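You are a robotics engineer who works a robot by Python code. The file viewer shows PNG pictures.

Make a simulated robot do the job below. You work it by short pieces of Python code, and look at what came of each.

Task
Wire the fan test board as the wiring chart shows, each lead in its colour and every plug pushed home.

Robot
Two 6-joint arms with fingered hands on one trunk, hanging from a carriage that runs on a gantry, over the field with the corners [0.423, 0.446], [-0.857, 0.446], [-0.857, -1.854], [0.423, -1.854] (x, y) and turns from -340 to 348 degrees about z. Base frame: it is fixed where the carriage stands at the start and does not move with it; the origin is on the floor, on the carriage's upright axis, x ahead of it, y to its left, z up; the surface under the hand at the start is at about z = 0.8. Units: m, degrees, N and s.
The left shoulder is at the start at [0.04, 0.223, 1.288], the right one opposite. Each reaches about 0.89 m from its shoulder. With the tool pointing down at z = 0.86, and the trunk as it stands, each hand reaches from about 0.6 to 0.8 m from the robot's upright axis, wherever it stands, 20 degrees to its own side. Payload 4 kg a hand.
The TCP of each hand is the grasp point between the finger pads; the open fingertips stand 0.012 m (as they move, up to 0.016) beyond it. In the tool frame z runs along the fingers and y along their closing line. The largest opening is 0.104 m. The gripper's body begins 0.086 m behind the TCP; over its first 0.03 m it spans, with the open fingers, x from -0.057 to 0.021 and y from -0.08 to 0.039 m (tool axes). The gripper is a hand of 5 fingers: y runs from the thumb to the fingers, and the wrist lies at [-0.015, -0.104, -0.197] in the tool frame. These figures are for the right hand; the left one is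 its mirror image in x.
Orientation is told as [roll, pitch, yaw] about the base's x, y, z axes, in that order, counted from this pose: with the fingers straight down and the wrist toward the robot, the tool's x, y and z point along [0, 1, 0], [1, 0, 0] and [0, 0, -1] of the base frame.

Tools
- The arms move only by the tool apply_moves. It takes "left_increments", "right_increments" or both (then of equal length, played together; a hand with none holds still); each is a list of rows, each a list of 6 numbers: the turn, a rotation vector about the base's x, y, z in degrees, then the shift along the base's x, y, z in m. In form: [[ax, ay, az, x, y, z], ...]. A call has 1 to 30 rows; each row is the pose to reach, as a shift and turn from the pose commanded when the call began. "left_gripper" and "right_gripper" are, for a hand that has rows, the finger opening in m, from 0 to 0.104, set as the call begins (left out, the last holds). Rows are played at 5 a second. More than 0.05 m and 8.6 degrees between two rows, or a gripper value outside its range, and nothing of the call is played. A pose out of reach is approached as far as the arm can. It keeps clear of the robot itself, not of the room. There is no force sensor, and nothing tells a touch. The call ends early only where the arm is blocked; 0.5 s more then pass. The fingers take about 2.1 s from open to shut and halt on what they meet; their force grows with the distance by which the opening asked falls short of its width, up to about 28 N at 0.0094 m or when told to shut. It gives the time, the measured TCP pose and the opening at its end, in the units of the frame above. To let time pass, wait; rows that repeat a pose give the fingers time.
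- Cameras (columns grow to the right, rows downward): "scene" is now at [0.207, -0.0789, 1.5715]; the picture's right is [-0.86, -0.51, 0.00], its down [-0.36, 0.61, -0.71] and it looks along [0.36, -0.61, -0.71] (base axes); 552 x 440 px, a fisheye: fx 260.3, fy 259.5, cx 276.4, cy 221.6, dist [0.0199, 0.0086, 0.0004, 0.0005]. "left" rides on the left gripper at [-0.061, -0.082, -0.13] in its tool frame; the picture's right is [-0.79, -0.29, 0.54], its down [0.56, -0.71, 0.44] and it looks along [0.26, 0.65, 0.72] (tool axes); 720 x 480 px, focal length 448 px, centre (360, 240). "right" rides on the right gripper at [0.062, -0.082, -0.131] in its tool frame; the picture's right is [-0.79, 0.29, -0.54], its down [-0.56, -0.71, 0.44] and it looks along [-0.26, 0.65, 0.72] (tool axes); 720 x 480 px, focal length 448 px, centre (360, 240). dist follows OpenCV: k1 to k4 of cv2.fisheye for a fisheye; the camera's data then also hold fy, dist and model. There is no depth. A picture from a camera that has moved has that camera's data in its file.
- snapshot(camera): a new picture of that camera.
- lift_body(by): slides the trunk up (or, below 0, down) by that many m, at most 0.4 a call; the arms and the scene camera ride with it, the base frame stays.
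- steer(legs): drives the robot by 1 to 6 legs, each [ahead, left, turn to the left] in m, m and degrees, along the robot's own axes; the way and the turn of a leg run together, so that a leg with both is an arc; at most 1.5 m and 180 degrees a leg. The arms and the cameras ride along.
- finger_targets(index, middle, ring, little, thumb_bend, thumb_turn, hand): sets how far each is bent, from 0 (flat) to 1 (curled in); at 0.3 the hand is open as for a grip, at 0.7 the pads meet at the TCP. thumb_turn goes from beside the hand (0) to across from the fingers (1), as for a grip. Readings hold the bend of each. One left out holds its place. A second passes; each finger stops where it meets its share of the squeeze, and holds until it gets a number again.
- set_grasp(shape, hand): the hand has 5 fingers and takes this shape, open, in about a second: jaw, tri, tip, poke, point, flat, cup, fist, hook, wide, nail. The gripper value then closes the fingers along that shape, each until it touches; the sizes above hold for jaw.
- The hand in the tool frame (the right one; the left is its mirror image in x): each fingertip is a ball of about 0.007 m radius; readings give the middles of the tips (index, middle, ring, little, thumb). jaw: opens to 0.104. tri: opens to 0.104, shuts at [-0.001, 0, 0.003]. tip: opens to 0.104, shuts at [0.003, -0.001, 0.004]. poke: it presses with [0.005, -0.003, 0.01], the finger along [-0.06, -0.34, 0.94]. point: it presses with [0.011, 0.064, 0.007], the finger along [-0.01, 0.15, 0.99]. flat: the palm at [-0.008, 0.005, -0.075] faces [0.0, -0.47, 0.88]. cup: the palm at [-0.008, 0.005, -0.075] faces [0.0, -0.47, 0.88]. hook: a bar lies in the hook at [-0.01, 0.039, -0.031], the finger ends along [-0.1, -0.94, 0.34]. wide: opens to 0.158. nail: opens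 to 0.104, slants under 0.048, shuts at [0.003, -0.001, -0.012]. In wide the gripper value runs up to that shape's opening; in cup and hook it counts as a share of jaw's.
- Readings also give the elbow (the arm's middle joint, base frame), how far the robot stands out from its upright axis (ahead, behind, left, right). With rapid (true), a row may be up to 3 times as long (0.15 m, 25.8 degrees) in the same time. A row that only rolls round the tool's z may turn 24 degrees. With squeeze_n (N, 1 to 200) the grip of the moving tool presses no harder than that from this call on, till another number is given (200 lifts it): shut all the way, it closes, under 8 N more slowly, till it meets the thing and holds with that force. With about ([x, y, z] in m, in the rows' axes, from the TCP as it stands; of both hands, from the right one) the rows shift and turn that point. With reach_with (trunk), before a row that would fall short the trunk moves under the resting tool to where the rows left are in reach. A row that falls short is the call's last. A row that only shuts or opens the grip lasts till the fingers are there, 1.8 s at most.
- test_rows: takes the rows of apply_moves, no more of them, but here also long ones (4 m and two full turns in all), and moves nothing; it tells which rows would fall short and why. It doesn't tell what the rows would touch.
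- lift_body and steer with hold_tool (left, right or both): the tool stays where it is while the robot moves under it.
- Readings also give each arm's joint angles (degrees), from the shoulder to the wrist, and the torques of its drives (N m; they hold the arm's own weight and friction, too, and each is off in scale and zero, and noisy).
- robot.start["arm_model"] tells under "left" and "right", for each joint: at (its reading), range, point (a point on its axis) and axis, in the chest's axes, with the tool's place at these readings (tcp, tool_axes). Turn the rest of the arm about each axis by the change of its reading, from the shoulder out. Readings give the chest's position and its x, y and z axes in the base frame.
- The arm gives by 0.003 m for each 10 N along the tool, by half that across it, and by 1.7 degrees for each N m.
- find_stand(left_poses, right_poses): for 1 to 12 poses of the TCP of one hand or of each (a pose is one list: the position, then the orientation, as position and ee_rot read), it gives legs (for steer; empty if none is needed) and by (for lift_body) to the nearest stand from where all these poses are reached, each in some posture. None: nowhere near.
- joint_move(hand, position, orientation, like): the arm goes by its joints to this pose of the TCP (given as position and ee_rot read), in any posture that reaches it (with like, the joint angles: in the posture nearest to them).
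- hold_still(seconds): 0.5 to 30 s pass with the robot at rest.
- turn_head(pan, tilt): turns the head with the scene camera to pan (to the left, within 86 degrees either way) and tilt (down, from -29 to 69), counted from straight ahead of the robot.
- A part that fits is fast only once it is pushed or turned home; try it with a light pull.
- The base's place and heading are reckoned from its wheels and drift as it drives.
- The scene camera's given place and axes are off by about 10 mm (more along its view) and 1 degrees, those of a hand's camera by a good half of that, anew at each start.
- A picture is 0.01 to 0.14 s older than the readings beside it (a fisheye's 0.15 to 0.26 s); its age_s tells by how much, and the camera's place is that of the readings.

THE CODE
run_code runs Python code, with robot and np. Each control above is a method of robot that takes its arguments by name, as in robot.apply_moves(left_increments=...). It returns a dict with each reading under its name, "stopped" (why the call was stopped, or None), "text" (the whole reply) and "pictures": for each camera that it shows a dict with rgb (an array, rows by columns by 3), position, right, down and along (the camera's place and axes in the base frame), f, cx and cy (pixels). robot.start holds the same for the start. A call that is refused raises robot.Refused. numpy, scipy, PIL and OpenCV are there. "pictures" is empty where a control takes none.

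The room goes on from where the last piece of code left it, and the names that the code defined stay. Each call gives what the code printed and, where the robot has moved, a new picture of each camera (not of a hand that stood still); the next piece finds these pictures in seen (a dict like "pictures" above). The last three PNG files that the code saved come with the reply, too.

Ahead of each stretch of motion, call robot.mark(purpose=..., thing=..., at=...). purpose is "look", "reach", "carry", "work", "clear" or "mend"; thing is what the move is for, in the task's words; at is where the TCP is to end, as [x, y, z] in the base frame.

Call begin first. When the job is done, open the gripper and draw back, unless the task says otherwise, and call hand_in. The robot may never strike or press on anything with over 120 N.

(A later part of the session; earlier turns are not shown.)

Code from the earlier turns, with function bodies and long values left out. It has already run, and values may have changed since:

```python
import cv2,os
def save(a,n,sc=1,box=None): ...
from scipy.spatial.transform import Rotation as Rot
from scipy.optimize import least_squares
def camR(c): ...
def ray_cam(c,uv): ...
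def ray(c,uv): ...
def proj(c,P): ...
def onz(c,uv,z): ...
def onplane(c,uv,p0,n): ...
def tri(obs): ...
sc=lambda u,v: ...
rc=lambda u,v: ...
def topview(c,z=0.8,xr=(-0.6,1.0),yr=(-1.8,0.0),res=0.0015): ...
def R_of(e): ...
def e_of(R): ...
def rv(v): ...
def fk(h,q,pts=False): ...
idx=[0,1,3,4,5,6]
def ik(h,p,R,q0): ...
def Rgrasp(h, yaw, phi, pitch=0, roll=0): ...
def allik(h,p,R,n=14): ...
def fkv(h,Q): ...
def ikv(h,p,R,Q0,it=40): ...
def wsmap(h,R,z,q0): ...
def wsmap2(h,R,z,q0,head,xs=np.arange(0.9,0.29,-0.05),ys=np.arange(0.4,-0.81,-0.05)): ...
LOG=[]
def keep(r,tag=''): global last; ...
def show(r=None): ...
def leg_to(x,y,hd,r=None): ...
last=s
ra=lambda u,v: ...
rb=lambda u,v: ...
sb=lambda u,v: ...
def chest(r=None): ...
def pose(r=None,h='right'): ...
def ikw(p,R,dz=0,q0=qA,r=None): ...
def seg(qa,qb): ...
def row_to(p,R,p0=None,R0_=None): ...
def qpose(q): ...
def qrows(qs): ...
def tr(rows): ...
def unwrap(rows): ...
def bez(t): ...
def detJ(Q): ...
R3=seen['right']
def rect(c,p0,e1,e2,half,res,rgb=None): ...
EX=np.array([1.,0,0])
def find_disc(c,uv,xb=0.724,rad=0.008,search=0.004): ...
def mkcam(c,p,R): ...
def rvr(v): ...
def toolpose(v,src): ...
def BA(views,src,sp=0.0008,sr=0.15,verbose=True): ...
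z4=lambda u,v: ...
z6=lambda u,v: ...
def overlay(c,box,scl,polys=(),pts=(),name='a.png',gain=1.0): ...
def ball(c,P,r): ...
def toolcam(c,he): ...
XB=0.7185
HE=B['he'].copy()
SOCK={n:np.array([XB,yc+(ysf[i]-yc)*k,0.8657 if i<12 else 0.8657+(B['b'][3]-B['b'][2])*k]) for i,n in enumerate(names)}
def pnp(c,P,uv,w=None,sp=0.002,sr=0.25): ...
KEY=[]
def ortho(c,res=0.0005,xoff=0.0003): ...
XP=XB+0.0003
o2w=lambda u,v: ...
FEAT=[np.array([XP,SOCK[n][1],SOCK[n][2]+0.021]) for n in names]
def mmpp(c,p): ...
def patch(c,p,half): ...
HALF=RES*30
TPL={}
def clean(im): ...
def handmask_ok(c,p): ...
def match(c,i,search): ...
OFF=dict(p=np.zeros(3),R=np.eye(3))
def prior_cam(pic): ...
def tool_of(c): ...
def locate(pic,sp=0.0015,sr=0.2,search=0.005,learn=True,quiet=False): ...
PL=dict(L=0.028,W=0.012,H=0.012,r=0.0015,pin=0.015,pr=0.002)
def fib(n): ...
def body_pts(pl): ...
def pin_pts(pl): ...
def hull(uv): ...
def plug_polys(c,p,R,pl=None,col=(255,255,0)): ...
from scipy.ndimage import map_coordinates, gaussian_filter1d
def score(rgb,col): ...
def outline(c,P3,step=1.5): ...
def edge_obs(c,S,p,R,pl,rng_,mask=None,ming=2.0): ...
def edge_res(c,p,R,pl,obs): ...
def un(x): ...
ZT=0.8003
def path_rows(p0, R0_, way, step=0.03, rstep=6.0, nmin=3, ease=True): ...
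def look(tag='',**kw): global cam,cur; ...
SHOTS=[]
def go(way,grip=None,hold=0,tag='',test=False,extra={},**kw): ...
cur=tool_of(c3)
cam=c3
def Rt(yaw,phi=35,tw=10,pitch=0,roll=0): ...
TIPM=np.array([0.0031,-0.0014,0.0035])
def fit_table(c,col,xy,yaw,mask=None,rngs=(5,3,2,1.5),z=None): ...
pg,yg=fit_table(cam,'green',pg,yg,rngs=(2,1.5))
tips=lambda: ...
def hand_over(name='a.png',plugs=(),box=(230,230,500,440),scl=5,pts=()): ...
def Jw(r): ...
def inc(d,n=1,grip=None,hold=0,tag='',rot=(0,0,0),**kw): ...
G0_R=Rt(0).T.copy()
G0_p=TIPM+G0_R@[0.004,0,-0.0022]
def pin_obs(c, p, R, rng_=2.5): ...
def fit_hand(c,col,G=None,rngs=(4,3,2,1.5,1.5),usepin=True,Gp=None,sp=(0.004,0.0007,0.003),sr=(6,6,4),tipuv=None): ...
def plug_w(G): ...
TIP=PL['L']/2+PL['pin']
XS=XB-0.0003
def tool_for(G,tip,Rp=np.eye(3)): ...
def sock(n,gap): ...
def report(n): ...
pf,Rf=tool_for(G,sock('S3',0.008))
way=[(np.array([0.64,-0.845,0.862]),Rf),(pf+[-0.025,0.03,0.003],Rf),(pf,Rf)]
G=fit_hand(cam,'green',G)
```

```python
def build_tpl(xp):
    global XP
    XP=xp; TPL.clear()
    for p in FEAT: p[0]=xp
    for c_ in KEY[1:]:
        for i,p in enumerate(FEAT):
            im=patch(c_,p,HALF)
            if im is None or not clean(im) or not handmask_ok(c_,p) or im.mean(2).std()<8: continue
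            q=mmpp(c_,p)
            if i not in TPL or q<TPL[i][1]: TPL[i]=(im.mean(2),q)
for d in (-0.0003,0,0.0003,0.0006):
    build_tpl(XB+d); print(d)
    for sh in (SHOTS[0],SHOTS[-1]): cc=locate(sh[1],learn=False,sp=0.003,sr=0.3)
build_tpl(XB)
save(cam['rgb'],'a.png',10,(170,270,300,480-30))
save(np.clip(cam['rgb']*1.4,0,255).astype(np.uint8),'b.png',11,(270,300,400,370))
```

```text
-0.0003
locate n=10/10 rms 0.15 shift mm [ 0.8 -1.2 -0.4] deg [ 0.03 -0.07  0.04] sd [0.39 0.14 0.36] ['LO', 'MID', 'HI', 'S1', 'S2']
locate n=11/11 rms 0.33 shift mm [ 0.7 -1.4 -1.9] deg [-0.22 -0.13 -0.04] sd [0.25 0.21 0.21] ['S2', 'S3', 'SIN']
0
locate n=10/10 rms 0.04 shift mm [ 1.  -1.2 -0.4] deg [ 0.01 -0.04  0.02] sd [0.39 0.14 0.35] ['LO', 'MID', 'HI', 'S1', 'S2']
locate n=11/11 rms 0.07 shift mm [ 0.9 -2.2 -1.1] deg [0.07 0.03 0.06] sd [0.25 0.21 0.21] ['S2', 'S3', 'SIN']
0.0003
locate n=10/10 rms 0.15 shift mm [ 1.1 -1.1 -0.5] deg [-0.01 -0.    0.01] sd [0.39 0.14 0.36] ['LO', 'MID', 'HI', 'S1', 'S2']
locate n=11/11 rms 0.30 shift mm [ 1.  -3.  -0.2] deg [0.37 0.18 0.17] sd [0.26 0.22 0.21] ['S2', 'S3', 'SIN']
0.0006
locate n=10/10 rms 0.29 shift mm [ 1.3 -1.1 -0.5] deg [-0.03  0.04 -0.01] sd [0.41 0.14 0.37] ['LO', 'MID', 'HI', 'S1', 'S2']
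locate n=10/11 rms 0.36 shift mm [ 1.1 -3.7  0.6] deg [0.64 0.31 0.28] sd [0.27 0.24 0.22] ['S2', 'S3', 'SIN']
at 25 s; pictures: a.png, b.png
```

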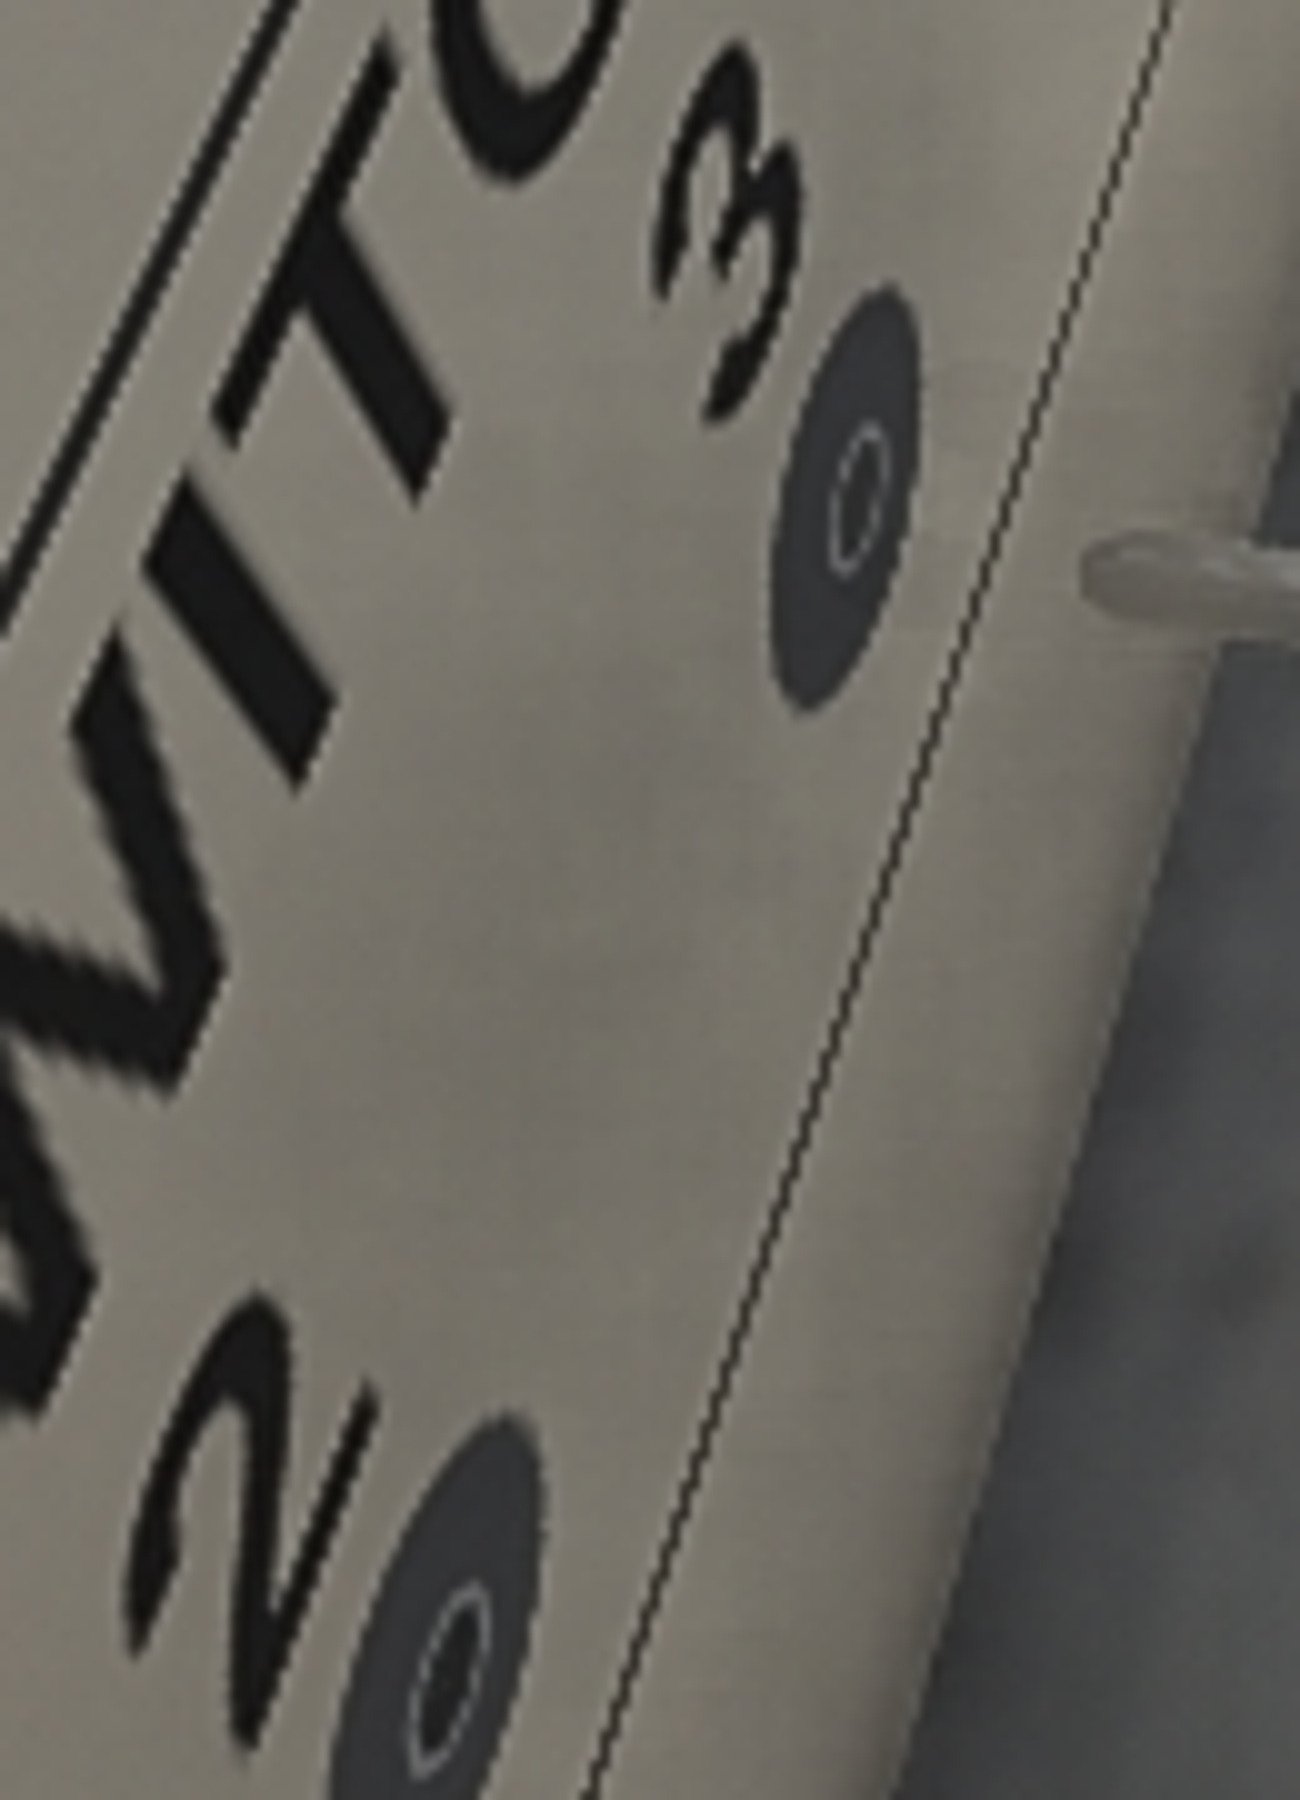

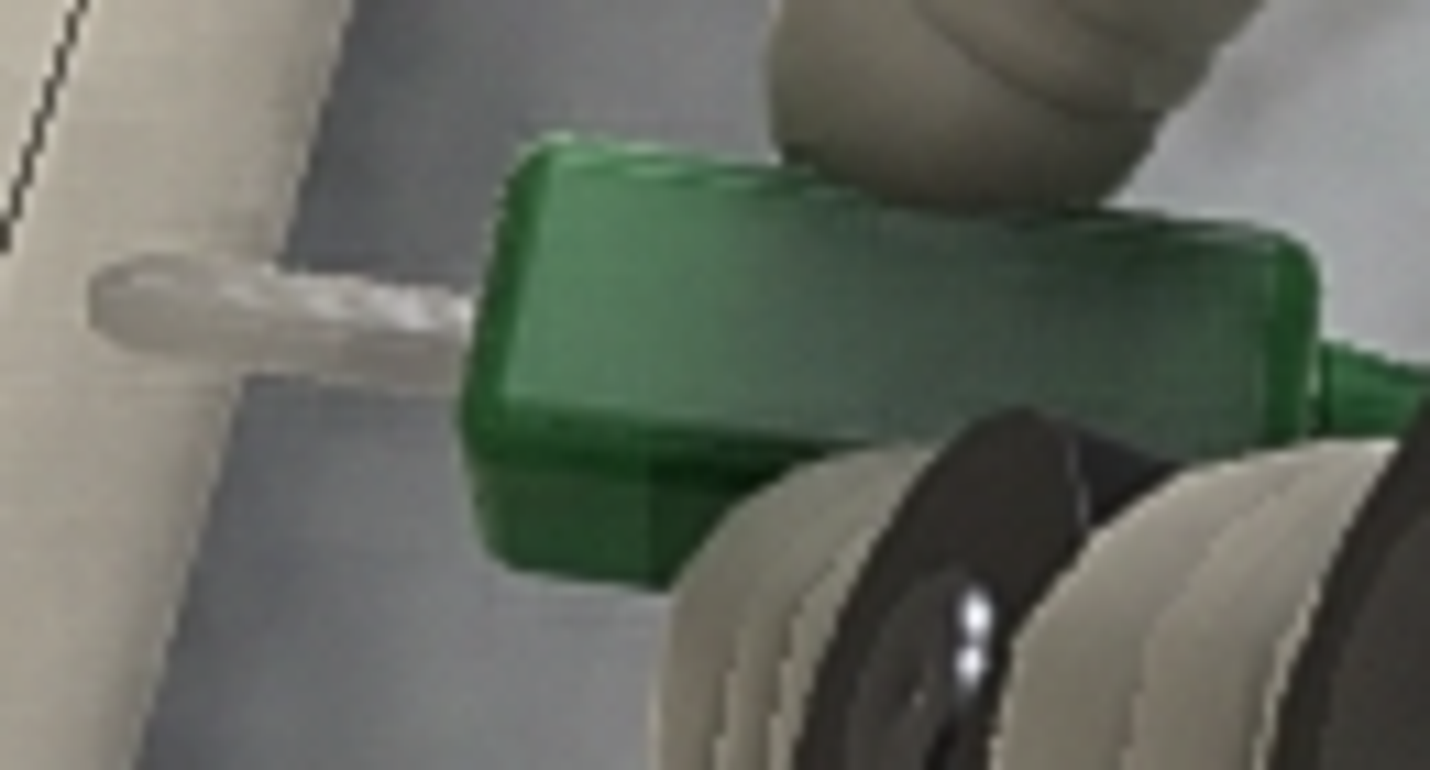

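```python
XS=XB-0.0006
def edge_obs_mag(c,p,R,pl,rng_,mask=None,ming=5.0):
    A_=c['rgb'].astype(np.float32); Pm=body_pts(pl); P3=Pm@R.T+p; obs=[]
    ax=proj(c,np.array([[pl['L']/2,0,0],[pl['L']/2+0.015,0,0],[-pl['L']/2,0,0],[-pl['L']/2-0.012,0,0]])@R.T+p)
    k=c['f']/((p-c['position'])@c['along'])
    def dseg(u,a,b): t=np.clip((u-a)@(b-a)/((b-a)@(b-a)),0,1); return np.linalg.norm(u-a-t*(b-a))
    ts=np.arange(-rng_-1.5,rng_+1.51,0.125)
    for a,b,t,n in outline(c,P3,1.0):
        u=proj(c,P3[a]*(1-t)+P3[b]*t)[0]
        if not(3<u[0]<716 and 3<u[1]<476): continue
        if dseg(u,ax[2],ax[3])<0.0043*k: continue
        if mask is not None and mask[int(round(u[1])),int(round(u[0]))]: continue
        tn=np.array([-n[1],n[0]]); v=0
        for o in (-0.7,0,0.7):
            q=u+o*tn+ts[:,None]*n; v=v+np.stack([map_coordinates(A_[...,i],[q[:,1],q[:,0]],order=1,mode='nearest') for i in range(3)],1)/3
        g=np.linalg.norm(gaussian_filter1d(v,3.0,axis=0,order=1),axis=1)*8; g2=g.copy(); g2[:12]=0; g2[-12:]=0; j=g2.argmax()
        if g[j]<ming or j<=12 or j>=len(g)-13: continue
        w=np.clip(g[j-8:j+9]-0.6*g[j],0,None); tt=(w*ts[j-8:j+9]).sum()/w.sum()
        obs.append((a,b,t,n,u+tt*n,g[j]))
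    return obs
def thumb_mask(tc):
    mask=np.zeros((480,720),np.uint8); u=proj(tc,[0.002,-0.0135,0.003])[0]
    cv2.circle(mask,(int(u[0]),int(u[1])),27,1,-1); cv2.fillPoly(mask,[np.array([[u[0],u[1]-29],[420,u[1]-29],[420,420],[u[0],420]],np.int32)],1); return mask
def refine_hand(c,G,Gp=None,sp=(0.004,0.0007,0.003),sr=(6,6,4),pl=None,quiet=False,rngs=(1.5,1.2,1.0),mask=None):
    pl=pl or PL; tc=toolcam(c,HE); Gp=Gp or (G0_p,G0_R); p0,R0_=G
    x=np.r_[Gp[1].T@(p0-Gp[0]),Rot.from_matrix(Gp[1].T@R0_).as_rotvec(degrees=True)]
    un=lambda x:(Gp[0]+Gp[1]@x[:3],Gp[1]@rv(x[3:])); mask=thumb_mask(tc) if mask is None else mask
    for rg_ in rngs:
        p,R=un(x); o=edge_obs_mag(tc,p,R,pl,rg_,mask); po,tp=pin_obs(tc,p,R,rg_)
        sg=0.25+4/np.array([q[5] for q in o])
        def f(x):
            p,R=un(x); res=[edge_res(tc,p,R,pl,o)/sg]
            if po: res.append(((proj(tc,np.array([[q[0],0,0] for q in po])@R.T+p)-np.array([q[1] for q in po]))*np.array([q[2] for q in po])).sum(1)/0.3)
            if tp[2]>3: res.append([(proj(tc,p+R[:,0]*(pl['L']/2+pl['pin']-pl['pr']))[0]-tp[0])@tp[1]/0.4])
            return np.concatenate(res)
        def g(x):
            r=f(x); r=np.sign(r)*np.sqrt(np.log1p((r/1.0)**2))
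            gpnt=x[:3]+rv(x[3:])@[-0.004,0,0.002]-[-0.004,0,0.002]
            return np.r_[r,gpnt/sp,x[3:]/sr]
        r=least_squares(g,x,x_scale=[1e-3]*3+[1]*3); x=r.x
    p,R=un(x); cov=np.linalg.inv(r.jac.T@r.jac); J=np.c_[np.eye(3),-np.radians(1)*np.array([[0,0,0],[0,0,-1],[0,1,0]])*0.028]
    if not quiet: print('refined mm',np.round(x[:3]*1e3,1),'rpy',np.round(x[3:],1),'tip mm',np.round(Gp[1].T@(p+R[:,0]*0.028-Gp[0]-Gp[1][:,0]*0.028)*1e3,1),'sd tip',np.round(np.sqrt(np.diag(J@cov@J.T))*1e3,2),'n',len(o),len(po),'med %.2f'%np.median(np.abs(f(x))),'tipres',np.round(f(x)[-1],1))
    return p,R
SH={sh[0]:locate(sh[1],learn=False) for sh in SHOTS}
pg,yg=fit_table(SH['hover'],'green',pg,yg,rngs=(2,1.5))
# size from the two bench pictures, brightness edges
for rr_ in (0.0012,0.0015,0.002):
  x=np.r_[PL['L'],PL['W'],ZT,pg[:2],yg,0.6599,-0.7792,-2.8]
  un2=lambda x:(dict(PL,L=x[0],W=x[1],H=x[1],r=rr_),[(np.array([x[3+3*i],x[4+3*i],x[2]+x[1]/2]),rv([0,0,x[5+3*i]])) for i in range(2)])
  cs_=[[SH['down'],SH['hover'],locate(R3,learn=False,quiet=True)],[SH['down'],SH['hover'],SH['lift']]]
  for rg_ in (2,1.5,1.0):
    pl,ps_=un2(x); O=[[edge_obs_mag(c_,p,R,pl,rg_) for c_ in cc] for cc,(p,R) in zip(cs_,ps_)]
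    def f(x):
        pl,ps_=un2(x); return np.concatenate([edge_res(c_,p,R,pl,o)/(0.25+4/np.array([q[5] for q in o])) for cc,(p,R),oo in zip(cs_,ps_,O) for c_,o in zip(cc,oo) if o])
    r=least_squares(f,x,x_scale=np.r_[[1e-3]*5,1,1e-3,1e-3,1],loss='cauchy',f_scale=1); x=r.x
  print(rr_,x[:3]*1e3,x[3:],np.median(np.abs(r.fun)),r.cost/len(r.fun))
```

```text
locate n=10/10 rms 0.04 shift mm [ 1.  -1.2 -0.4] deg [ 0.01 -0.04  0.02] sd [0.33 0.13 0.31] ['LO', 'MID', 'HI', 'S1', 'S2']
locate n=7/7 rms 0.03 shift mm [ 0.7 -0.8 -1.6] deg [0.02 0.02 0.12] sd [0.35 0.11 0.34] ['MID', 'HI', 'S1']
locate n=8/8 rms 0.05 shift mm [ 1.4 -1.3 -1.1] deg [0.08 0.04 0.09] sd [0.25 0.1  0.24] ['LO', 'MID', 'HI', 'S1']
locate n=8/8 rms 0.03 shift mm [ 0.5 -1.2 -1.5] deg [0.02 0.03 0.1 ] sd [0.28 0.12 0.26] ['LO', 'MID', 'HI', 'S1']
locate n=11/11 rms 0.08 shift mm [ 0.8 -2.2 -1.1] deg [0.06 0.02 0.06] sd [0.24 0.2  0.2 ] ['S2', 'S3', 'SIN']
plug green [ 0.6573 -0.819  -3.6867] n 74 med 0.03
0.0012 [ 27.2611  11.7896 800.6525] [ 0.6571 -0.8187 -4.08    0.6597 -0.7788 -3.6259] 0.4263633296835262 0.15269568090468852
0.0015 [ 27.3688  11.898  800.6037] [ 0.6571 -0.8187 -4.1353  0.6598 -0.7788 -3.6401] 0.4158767323537319 0.14456726668159717
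0.002 [ 27.5692  12.0718 800.5788] [ 0.6571 -0.8187 -4.2648  0.6597 -0.7788 -3.6753] 0.44850439345780013 0.1507266384159054
at 25 s; pictures: none, as the robot has not moved
```

```python
PL.update(L=0.0274,W=0.0119,H=0.0119,r=0.0015,pin=0.0140,pr=0.0018); ZT=0.8006; ZP=ZT+PL['H']/2; TIP=PL['L']/2+PL['pin']
c=SH['down']; tp_,tR=tool_of(c); Gt=(tR.T@(np.array([0.6571,-0.8187,ZP])-tp_),tR.T@rv([0,0,-4.1]))
print('truth check'); refine_hand(c,Gt,Gp=Gt,sp=(.004,.004,.004),sr=(10,10,10))
refine_hand(c,Gt,Gp=Gt,sp=(.004,.004,.004),sr=(10,10,10),mask=np.zeros((480,720)))
for k in ('lift','pre'):
    G1=fit_hand(SH[k],'green'); G=refine_hand(SH[k],G1); refine_hand(SH[k],G1,sp=(.004,.004,.004),sr=(10,10,10))
cam=SH['pre']; cur=tool_of(cam); report('S3')
hand_over(plugs=[plug_w(G)],box=(230,290,400,380),scl=8,pts=[(proj(cam,sock('S3',0)),(0,255,255))]);
```

```text
truth check
refined mm [ 0.1 -0.2 -0.4] rpy [-2.5  0.1 -0.5] tip mm [ 0.1 -0.4 -0.4] sd tip [0.09 0.24 0.53] n 105 7 med 0.45 tipres -0.2
refined mm [ 0.2 -0.3 -0.6] rpy [-0.2 -0.3 -0.3] tip mm [ 0.2 -0.4 -0.5] sd tip [0.08 0.25 0.54] n 161 7 med 0.57 tipres 0.1
in hand green mm [-1.3  0.8 -0.4] deg(roll,pitch,yaw) [-1.5 -1.4 -0.6] tip mm [-1.3  0.5  0.3] sd tip [0.08 0.23 0.5 ] sd rot [0.9 0.7 0.3] n 61 7 med 0.62
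refined mm [-1.2  0.8 -0.3] rpy [-1.3 -0.6 -0.7] tip mm [-1.2  0.4  0. ] sd tip [0.07 0.23 0.5 ] n 96 7 med 0.45 tipres -1.2
refined mm [-1.2  0.9 -0.2] rpy [-1.6 -0.6 -0.7] tip mm [-1.2  0.5  0.2] sd tip [0.07 0.22 0.48] n 98 7 med 0.45 tipres -0.7
in hand green mm [-1.4  1.  -1. ] deg(roll,pitch,yaw) [-3.2 -3.7  1.1] tip mm [-1.4  1.6  0.8] sd tip [0.09 0.2  0.47] sd rot [0.8 0.7 0.3] n 58 7 med 0.53
refined mm [-1.6  1.5  0.3] rpy [-4.  -0.5  0.1] tip mm [-1.6  1.6  0.5] sd tip [0.06 0.22 0.49] n 103 7 med 0.44 tipres -1.8
refined mm [-1.7  1.6  0.5] rpy [-4.4 -0.5  0.1] tip mm [-1.7  1.7  0.8] sd tip [0.06 0.23 0.5 ] n 103 7 med 0.45 tipres -1.8
tip - socket mm [-9.4   1.66  0.47] plug rpy [-4.5  0.5  1.3]
at 25 s; pictures: a.png
```

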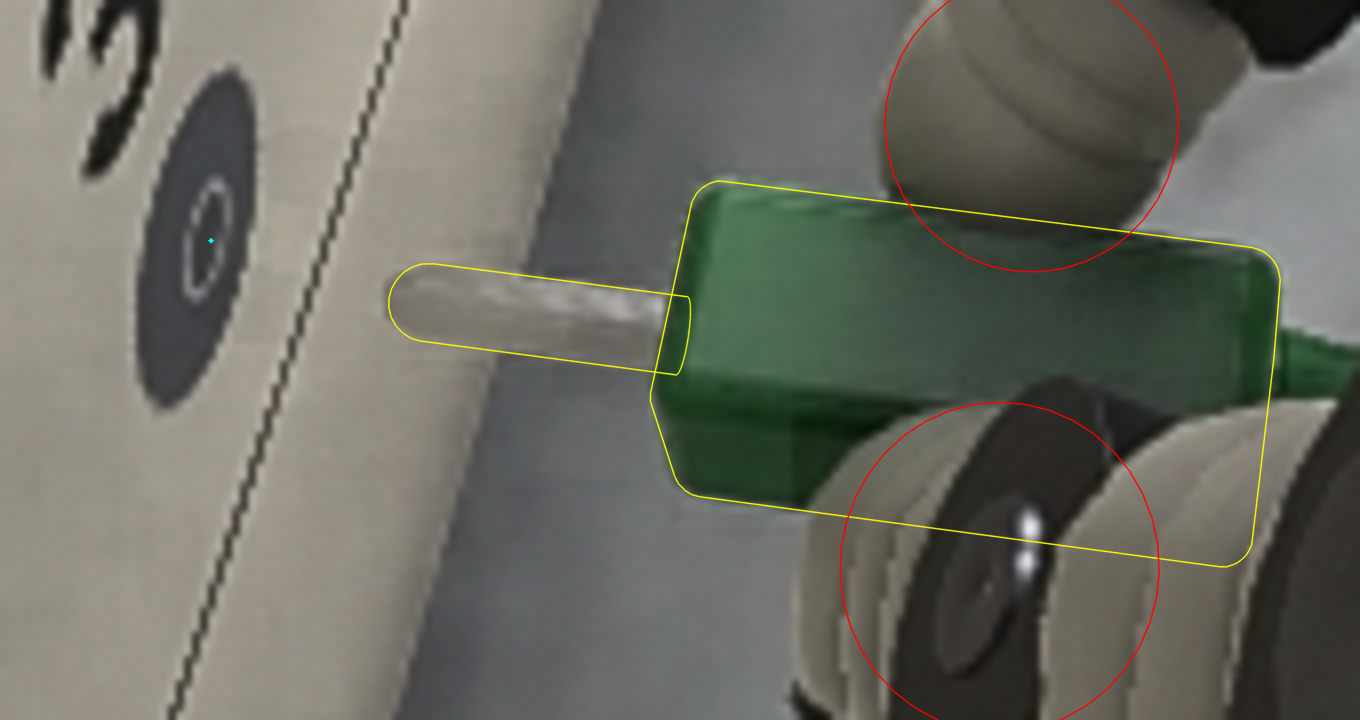

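```python
def Rp_keep():
    # socket-aligned plug orientation that keeps the plug's present roll
    R=plug_w(G)[1]; a=R[:,0]; ax=np.cross(a,EX); s_=np.linalg.norm(ax)
    return rvr(ax/max(s_,1e-9)*np.arcsin(s_))@R
def measure(n,col,tag='m',pic=True):
    global G
    look(tag); G=refine_hand(cam,fit_hand(cam,col,G)); e=report(n)
    if pic: hand_over(plugs=[plug_w(G)],box=(230,270,420,400),scl=7,pts=[(proj(cam,sock(n,0)),(0,255,255))])
    return e
pf,Rf=tool_for(G,sock('S3',0.001),Rp_keep())
robot.mark(purpose='work',thing='green plug into SWITCH 3',at=(pf+[0.015,0,0]).tolist())
go([(pf,Rf)],step=0.004,hold=1); show(); print(last['right_fingertips'],last['right_joint torques'],last['stands out'])
measure('S3','green');
```

```text
t 25.8 pos [0.6819, -1.0095, 0.8676] rot [34.5, 5.0, -98.3] w 0.0066 q [18.1, 27.7, 0.0, 71.6, -14.1, -70.4, 119.7] base [0.0339, -0.4993, 9.6] chest [0.0372, -0.4982, 1.2885]
[[0.0062, 0.0088, 0.004], [-0.0098, -0.0022, -0.058], [-0.027, -0.0049, -0.0652], [-0.0424, -0.0068, -0.0704], [0.0011, -0.0128, 0.0024]] [14.67, 11.07, -0.9, 7.1, -1.39, 0.42, 0.09] [0.668, 0.094, 0.487, 0.648]
locate n=9/9 rms 0.08 shift mm [ 1.1 -1.5 -0.5] deg [-0.01  0.02  0.1 ] sd [0.26 0.18 0.31] ['SIN']
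in hand green mm [-1.3  0.9 -1.2] deg(roll,pitch,yaw) [-1.8 -4.   1.3] tip mm [-1.4  1.6  0.8] sd tip [0.08 0.2  0.46] sd rot [0.9 0.6 0.3] n 56 7 med 0.46
refined mm [-1.6  1.4 -0. ] rpy [-2.   0.2 -0.5] tip mm [-1.6  1.1 -0.1] sd tip [0.06 0.24 0.52] n 103 7 med 0.50 tipres -3.0
tip - socket mm [-0.82  0.13 -1.67] plug rpy [-2.6  0.2 -0.5]
at 26 s; pictures: scene, right, a.png
```

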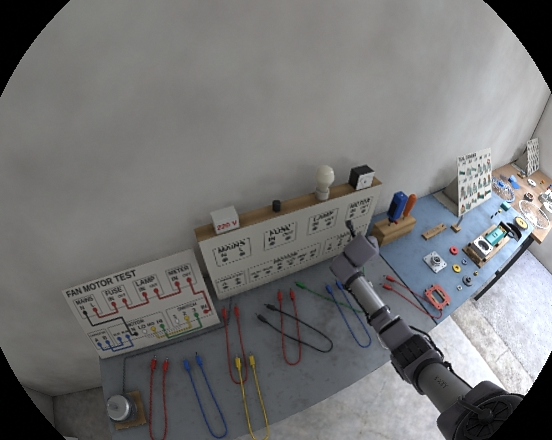

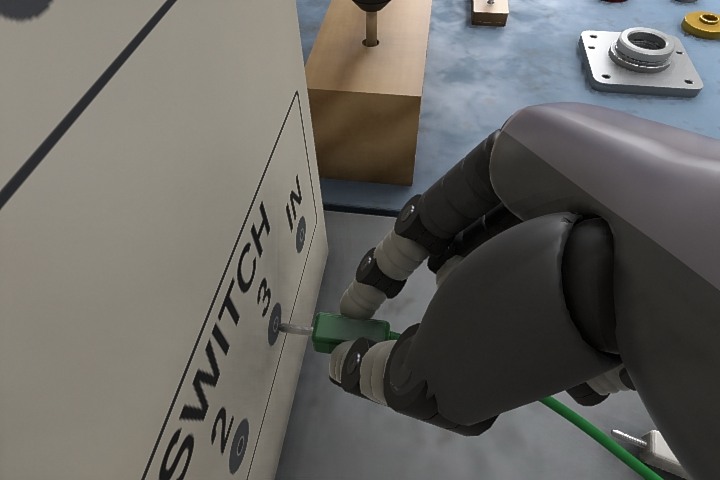

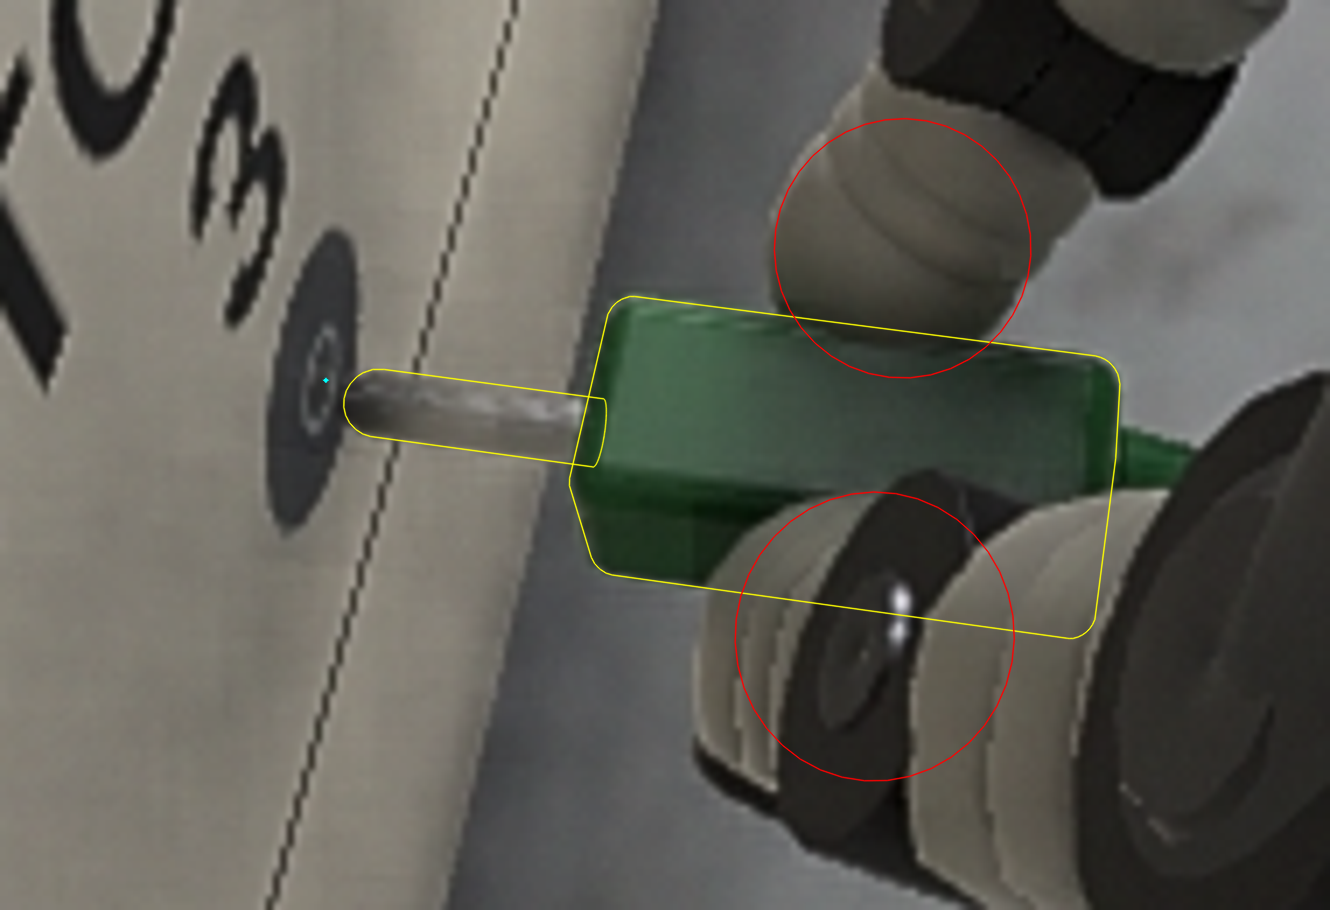

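```python
def rows_inc(ds,grip=None,tag='',**kw):
    rows=[np.r_[0,0,0,np.array(d,float)@OFF['R']].tolist() for d in ds]; a=dict(right_increments=rows,**kw)
    if grip is not None: a['right_gripper']=grip
    return keep(robot.apply_moves(**a),tag)
dy,dz=-0.0003,0.0014
rows_inc([[0,dy,dz],[0.002,dy,dz],[0.004,dy,dz],[0.007,dy,dz],[0.007,dy,dz]]); show(); print(last['right_fingertips'],last['right_joint torques'],last['stands out'])
def measure_in(n,col,tag='in',pic=True):
    global G
    look(tag); G=refine_hand(cam,fit_hand(cam,col,G,usepin=False),rngs=(1.5,1.0)); e=report(n)
    if pic: hand_over(plugs=[plug_w(G)],box=(230,270,420,400),scl=7,pts=[(proj(cam,sock(n,0)),(0,255,255))])
    return e
measure_in('S3','green');
```

```text
t 27.3 pos [0.6899, -1.0112, 0.869] rot [34.5, 5.1, -98.5] w 0.0072 q [19.8, 27.4, 0.0, 69.6, -14.5, -69.7, 119.1] base [0.0339, -0.4994, 9.6] chest [0.0369, -0.4984, 1.2885]
[[0.0062, 0.0088, 0.004], [-0.0098, -0.0022, -0.058], [-0.027, -0.0049, -0.0652], [-0.0426, -0.0071, -0.0703], [0.0004, -0.0119, 0.0039]] [16.32, 10.41, -0.9, 7.93, -1.2, 0.97, 0.11] [0.668, 0.094, 0.487, 0.651]
locate n=8/8 rms 0.09 shift mm [ 1.3 -1.5 -0.9] deg [ 0.06 -0.01  0.09] sd [0.26 0.18 0.36] ['SIN']
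in hand green mm [-2.7  0.2 -2.2] deg(roll,pitch,yaw) [-4.4 -0.8  3.7] tip mm [-2.8  2.  -1.8] sd tip [0.1  0.29 0.65] sd rot [1.  0.9 0.4] n 51 0 med 0.56
refined mm [-2.9  1.3  0.2] rpy [-7.2 -0.6  4. ] tip mm [-3.   3.2  0.4] sd tip [0.07 0.18 0.42] n 89 7 med 0.41 tipres -3.4
tip - socket mm [4.59 0.3  0.59] plug rpy [-7.8 -0.2  3.9]
at 27 s; pictures: scene, right, a.png
```

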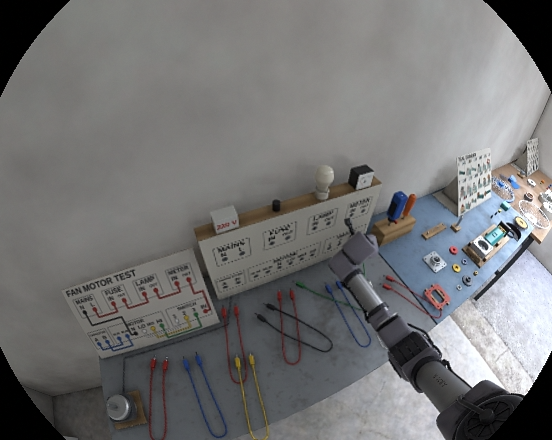

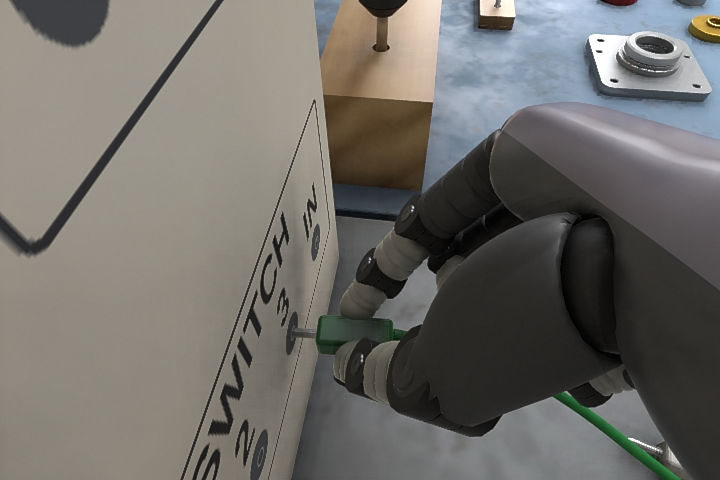

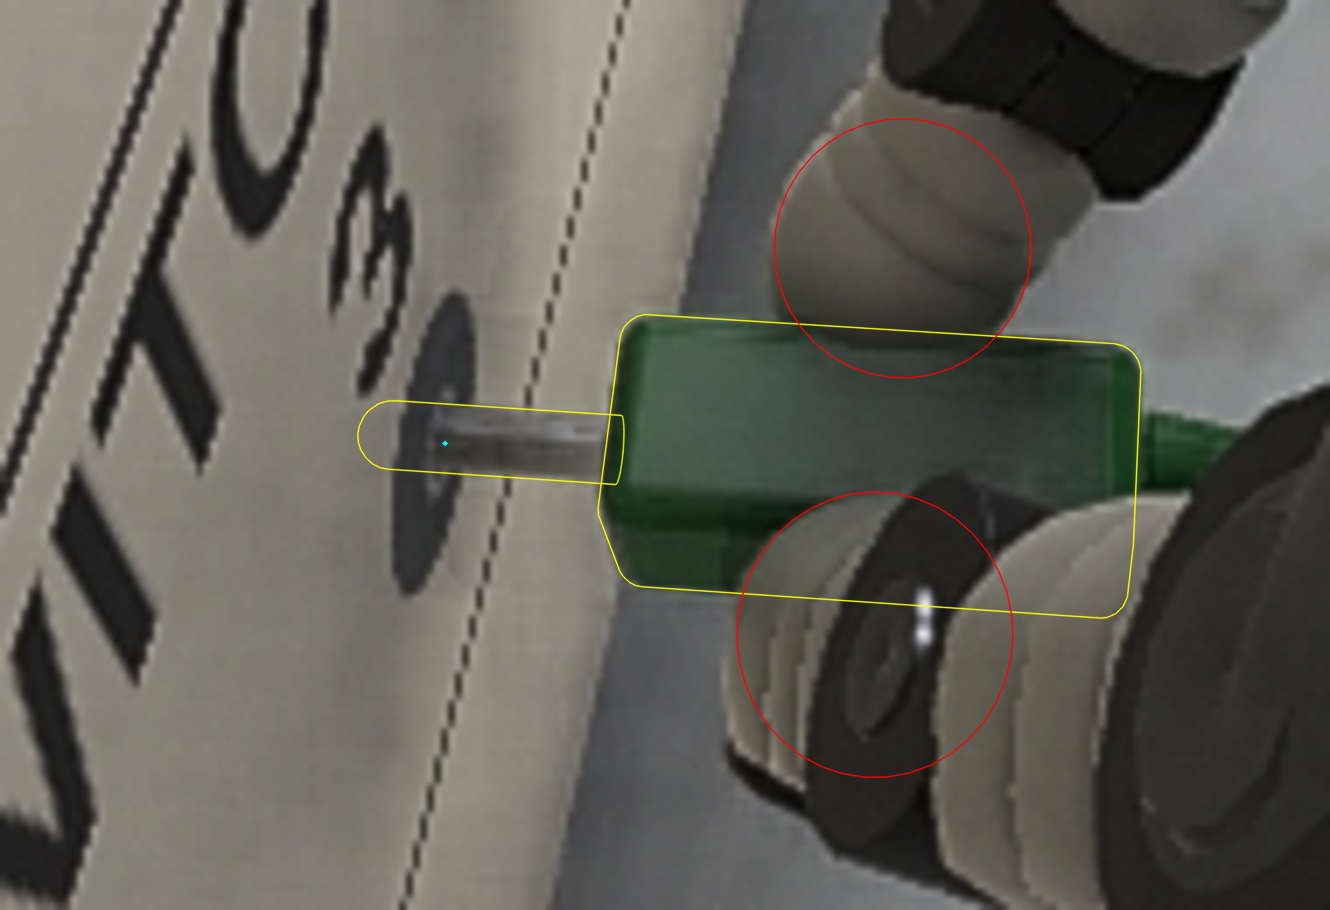

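```python
def force(r0_,r1_):
    J=Jw(r1_); dt=(np.array(r1_['right_joint torques'])-np.array(r0_['right_joint torques']))[idx]
    w=np.array([1/0.9,1/0.7,1/0.6,1/0.15,1/0.15,1/0.04]); return np.round(np.linalg.lstsq(J*w[:,None],dt*w,rcond=None)[0],1)
rfree=LOG[-2][1]
rows_inc([[0.002,0.001,0],[0.005,0.0013,0],[0.008,0.0013,0],[0.011,0.0013,0],[0.011,0.0013,0]]); show(); print(last['right_fingertips'],last['right_joint torques'],last['stands out'],'F',force(rfree,last))
measure_in('S3','green'); print(cur[0])
```

```text
t 28.6 pos [0.6945, -1.0122, 0.8694] rot [34.0, 4.9, -98.7] w 0.0078 q [21.8, 26.7, 0.0, 67.1, -15.4, -69.5, 118.7] base [0.0339, -0.4993, 9.6] chest [0.0335, -0.5003, 1.2887]
[[0.0059, 0.0085, 0.003], [-0.0098, -0.0022, -0.058], [-0.0271, -0.0046, -0.0657], [-0.0426, -0.0071, -0.0703], [-0.0011, -0.0125, 0.0035]] [19.43, 8.91, -0.8, 8.79, -0.99, 2.43, 0.21] [0.667, 0.094, 0.487, 0.652] F [ 9.6  2.5 -0.6]
locate n=8/8 rms 0.11 shift mm [ 0.7 -1.2  0.6] deg [0.07 0.05 0.15] sd [0.24 0.16 0.34] ['SIN']
in hand green mm [-0.5 -0.3 -3. ] deg(roll,pitch,yaw) [-11.7   2.9   1.2] tip mm [-0.5  0.2 -4.4] sd tip [3.98 1.27 3.14] sd rot [1.5 5.1 2. ] n 19 0 med 0.57
refined mm [-0.1 -0.5 -3.4] rpy [-11.1   2.9   1.3] tip mm [-0.1 -0.  -4.8] sd tip [0.21 0.53 1.28] n 73 4 med 0.55 tipres 6.5
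tip - socket mm [12.99 -2.53 -5.12] plug rpy [-11.7   3.6   0.6]
[ 0.6947 -1.0123  0.8689]
at 29 s; pictures: scene, right, a.png
```

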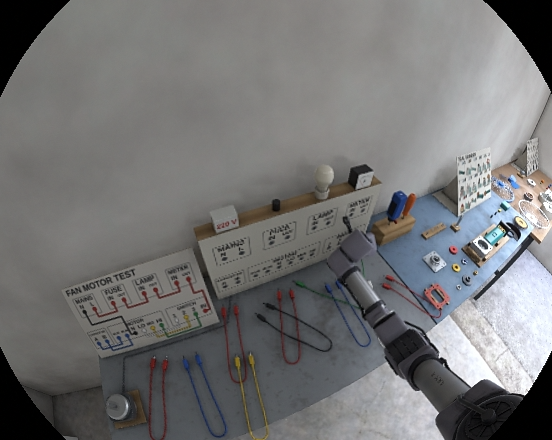

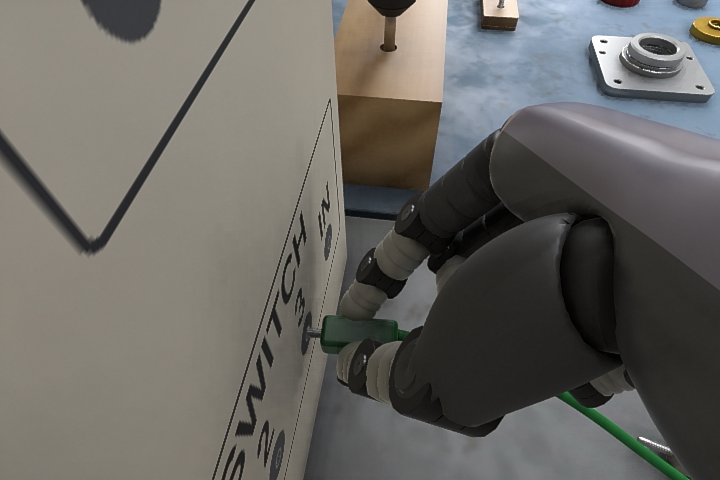

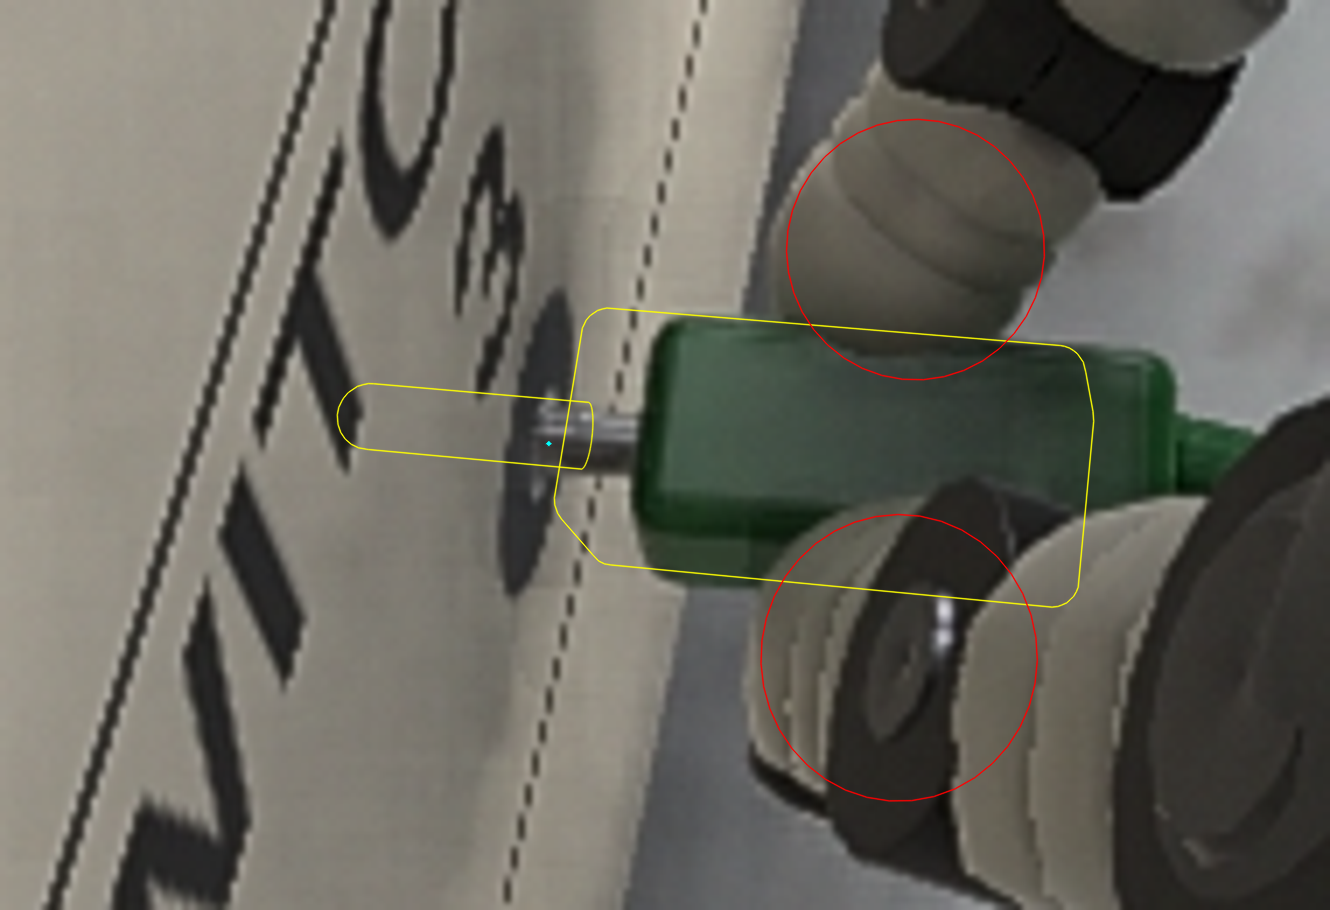

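```python
def fit_socket(c,col,n,held=True,roll0=0,d0=None,pic='a.png',quiet=False):
    # plug whose axis passes through socket n: gap (body front to ring), roll, pitch, yaw
    S=score(c['rgb'],col); mask=thumb_mask(toolcam(c,HE)) if held else None
    def un(x): R=Rot.from_euler('xyz',x[1:],degrees=True).as_matrix(); return sock(n,0)-R[:,0]*(x[0]+PL['L']/2),R
    best=None
    for g in (np.arange(-0.001,0.0145,0.001) if d0 is None else [d0]):
        for yw in (-4,0,4,8):
            x=np.array([g,roll0,0,yw]); p,R=un(x); ob=outline(c,body_pts(PL)@R.T+p); P3=body_pts(PL)@R.T+p
            u=proj(c,np.array([P3[a]*(1-t)+P3[b]*t for a,b,t,_ in ob])); nn=np.array([o[3] for o in ob])
            d=map_coordinates(S,(u-2*nn)[:,::-1].T,order=1,mode='nearest')-map_coordinates(S,(u+2*nn)[:,::-1].T,order=1,mode='nearest')
            v=np.sqrt(np.clip(d,0,None)).sum()
            if best is None or v>best[0]: best=(v,x)
    x=best[1]
    for k,rg_ in enumerate((3,2,1.5,1.2)):
        p,R=un(x); o=edge_obs(c,S,p,R,PL,rg_,mask) if k<2 else edge_obs_mag(c,p,R,PL,rg_,mask)
        if len(o)<8: print('few edges'); break
        def g(x):
            r=edge_res(c,*un(x),PL,o)/0.45; r=np.sign(r)*np.sqrt(np.log1p(r**2)); return np.r_[r,(x[1]-roll0)/8,x[2]/4,x[3]/6]
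        x=least_squares(g,x,x_scale=[1e-3,1,1,1]).x
    if not quiet: print('socket',n,col,'gap mm %.2f'%(x[0]*1e3),'rpy',np.round(x[1:],1),'n',len(o))
    if pic:
        u=proj(c,un(x)[0])[0].astype(int); overlay(c,(u[0]-100,u[1]-65,u[0]+80,u[1]+65),6,plug_polys(c,*un(x))[:1],[(proj(c,sock(n,0)),(0,255,255))],name=pic,gain=1.4)
    return x
x=fit_socket(cam,'green','S3',roll0=-6)
x=fit_socket(SHOTS[-2][3],'green','S3',roll0=-6,pic='b.png')
for sh in SHOTS[-4:]: print(tool_of(sh[3])[0],e_of(tool_of(sh[3])[1]))
```

```text
socket S3 green gap mm 5.59 rpy [-5.8  2.   1.8] n 92
socket S3 green gap mm 9.47 rpy [-5.9  1.2  3.6] n 91
[ 0.6738 -1.0107  0.8699] [ 33.5127   5.3147 -96.9914]
[ 0.6823 -1.011   0.8674] [ 34.5986   5.1778 -98.235 ]
[ 0.6891 -1.0129  0.8692] [ 34.5465   5.1141 -98.2689]
[ 0.6947 -1.0123  0.8689] [ 34.1094   5.0212 -98.6015]
at 29 s; pictures: a.png, b.png
```

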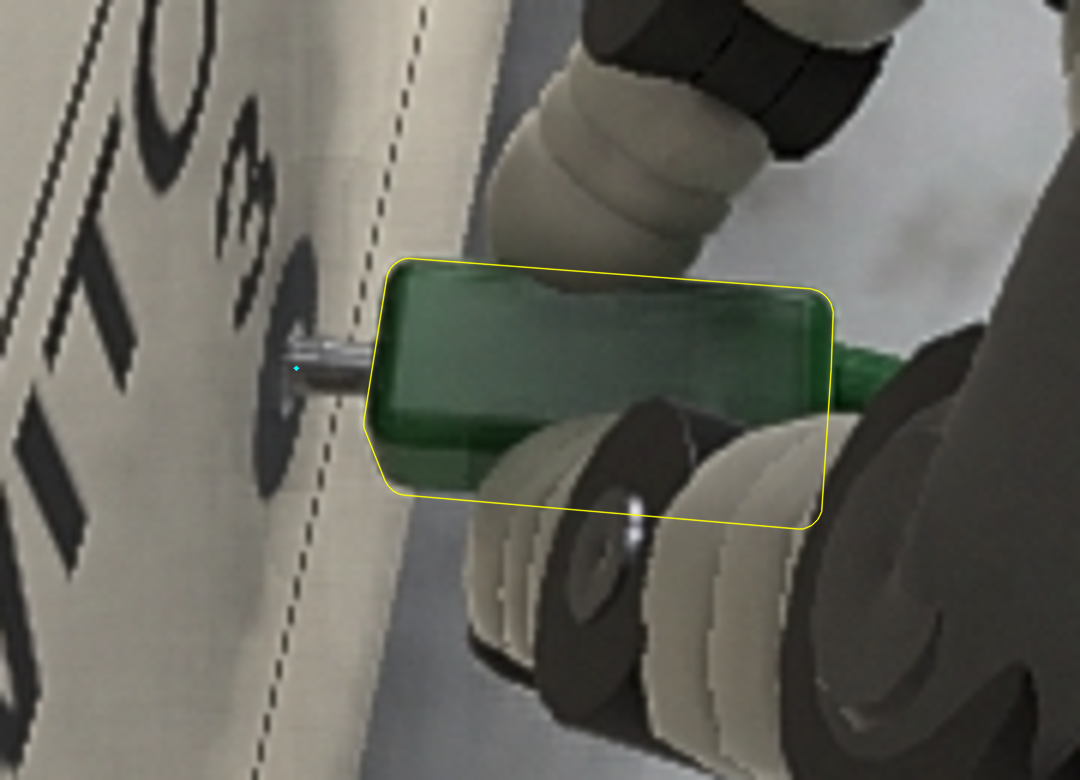

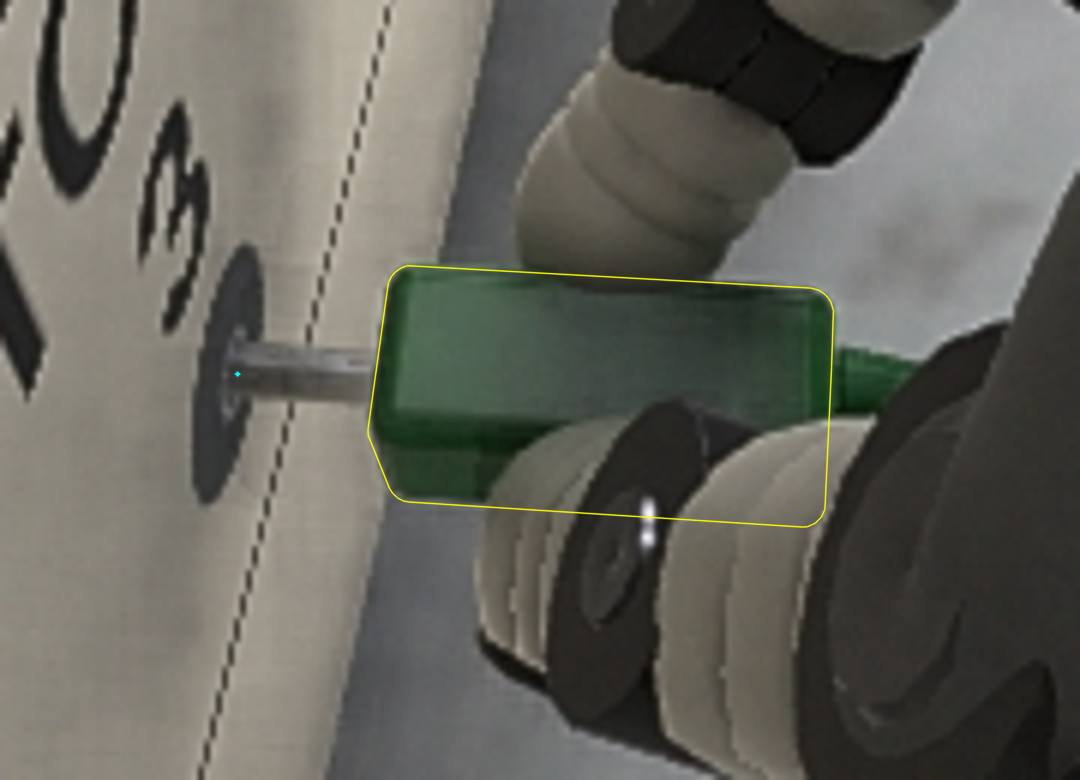

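```python
rows_inc([[0,0.0005,0],[0.003,0.001,-0.0004],[0.006,0.0015,-0.0006],[0.009,0.002,-0.0006],[0.009,0.002,-0.0006]],grip=0.0,squeeze_n=20); show(); print(last['right_fingertips'],last['right_joint torques'],'F',force(rfree,last))
look('in'); print(cur[0],cam['position']); x=fit_socket(cam,'green','S3',roll0=-6)
```

```text
t 29.8 pos [0.7019, -1.0098, 0.8696] rot [34.0, 4.7, -98.8] w 0.0068 q [23.6, 26.0, 0.0, 64.8, -16.4, -68.8, 118.5] base [0.0339, -0.4993, 9.6] chest [0.0332, -0.5005, 1.2888]
[[0.0059, 0.0085, 0.003], [-0.0098, -0.0022, -0.058], [-0.0271, -0.0046, -0.0657], [-0.0426, -0.0071, -0.0703], [-0.0068, -0.0104, 0.0021]] [19.93, 6.53, -0.83, 8.12, -0.4, 3.27, 0.17] F [14.8  3.5 -4.2]
locate n=7/7 rms 0.16 shift mm [ 0.8 -1.6 -1.3] deg [ 0.04 -0.08  0.13] sd [0.21 0.16 0.23] []
[ 0.7016 -1.0112  0.8691] [ 0.6934 -0.9376  1.0192]
socket S3 green gap mm 3.50 rpy [-17.8   1.7   2.8] n 77
at 30 s; pictures: scene, right, a.png
```

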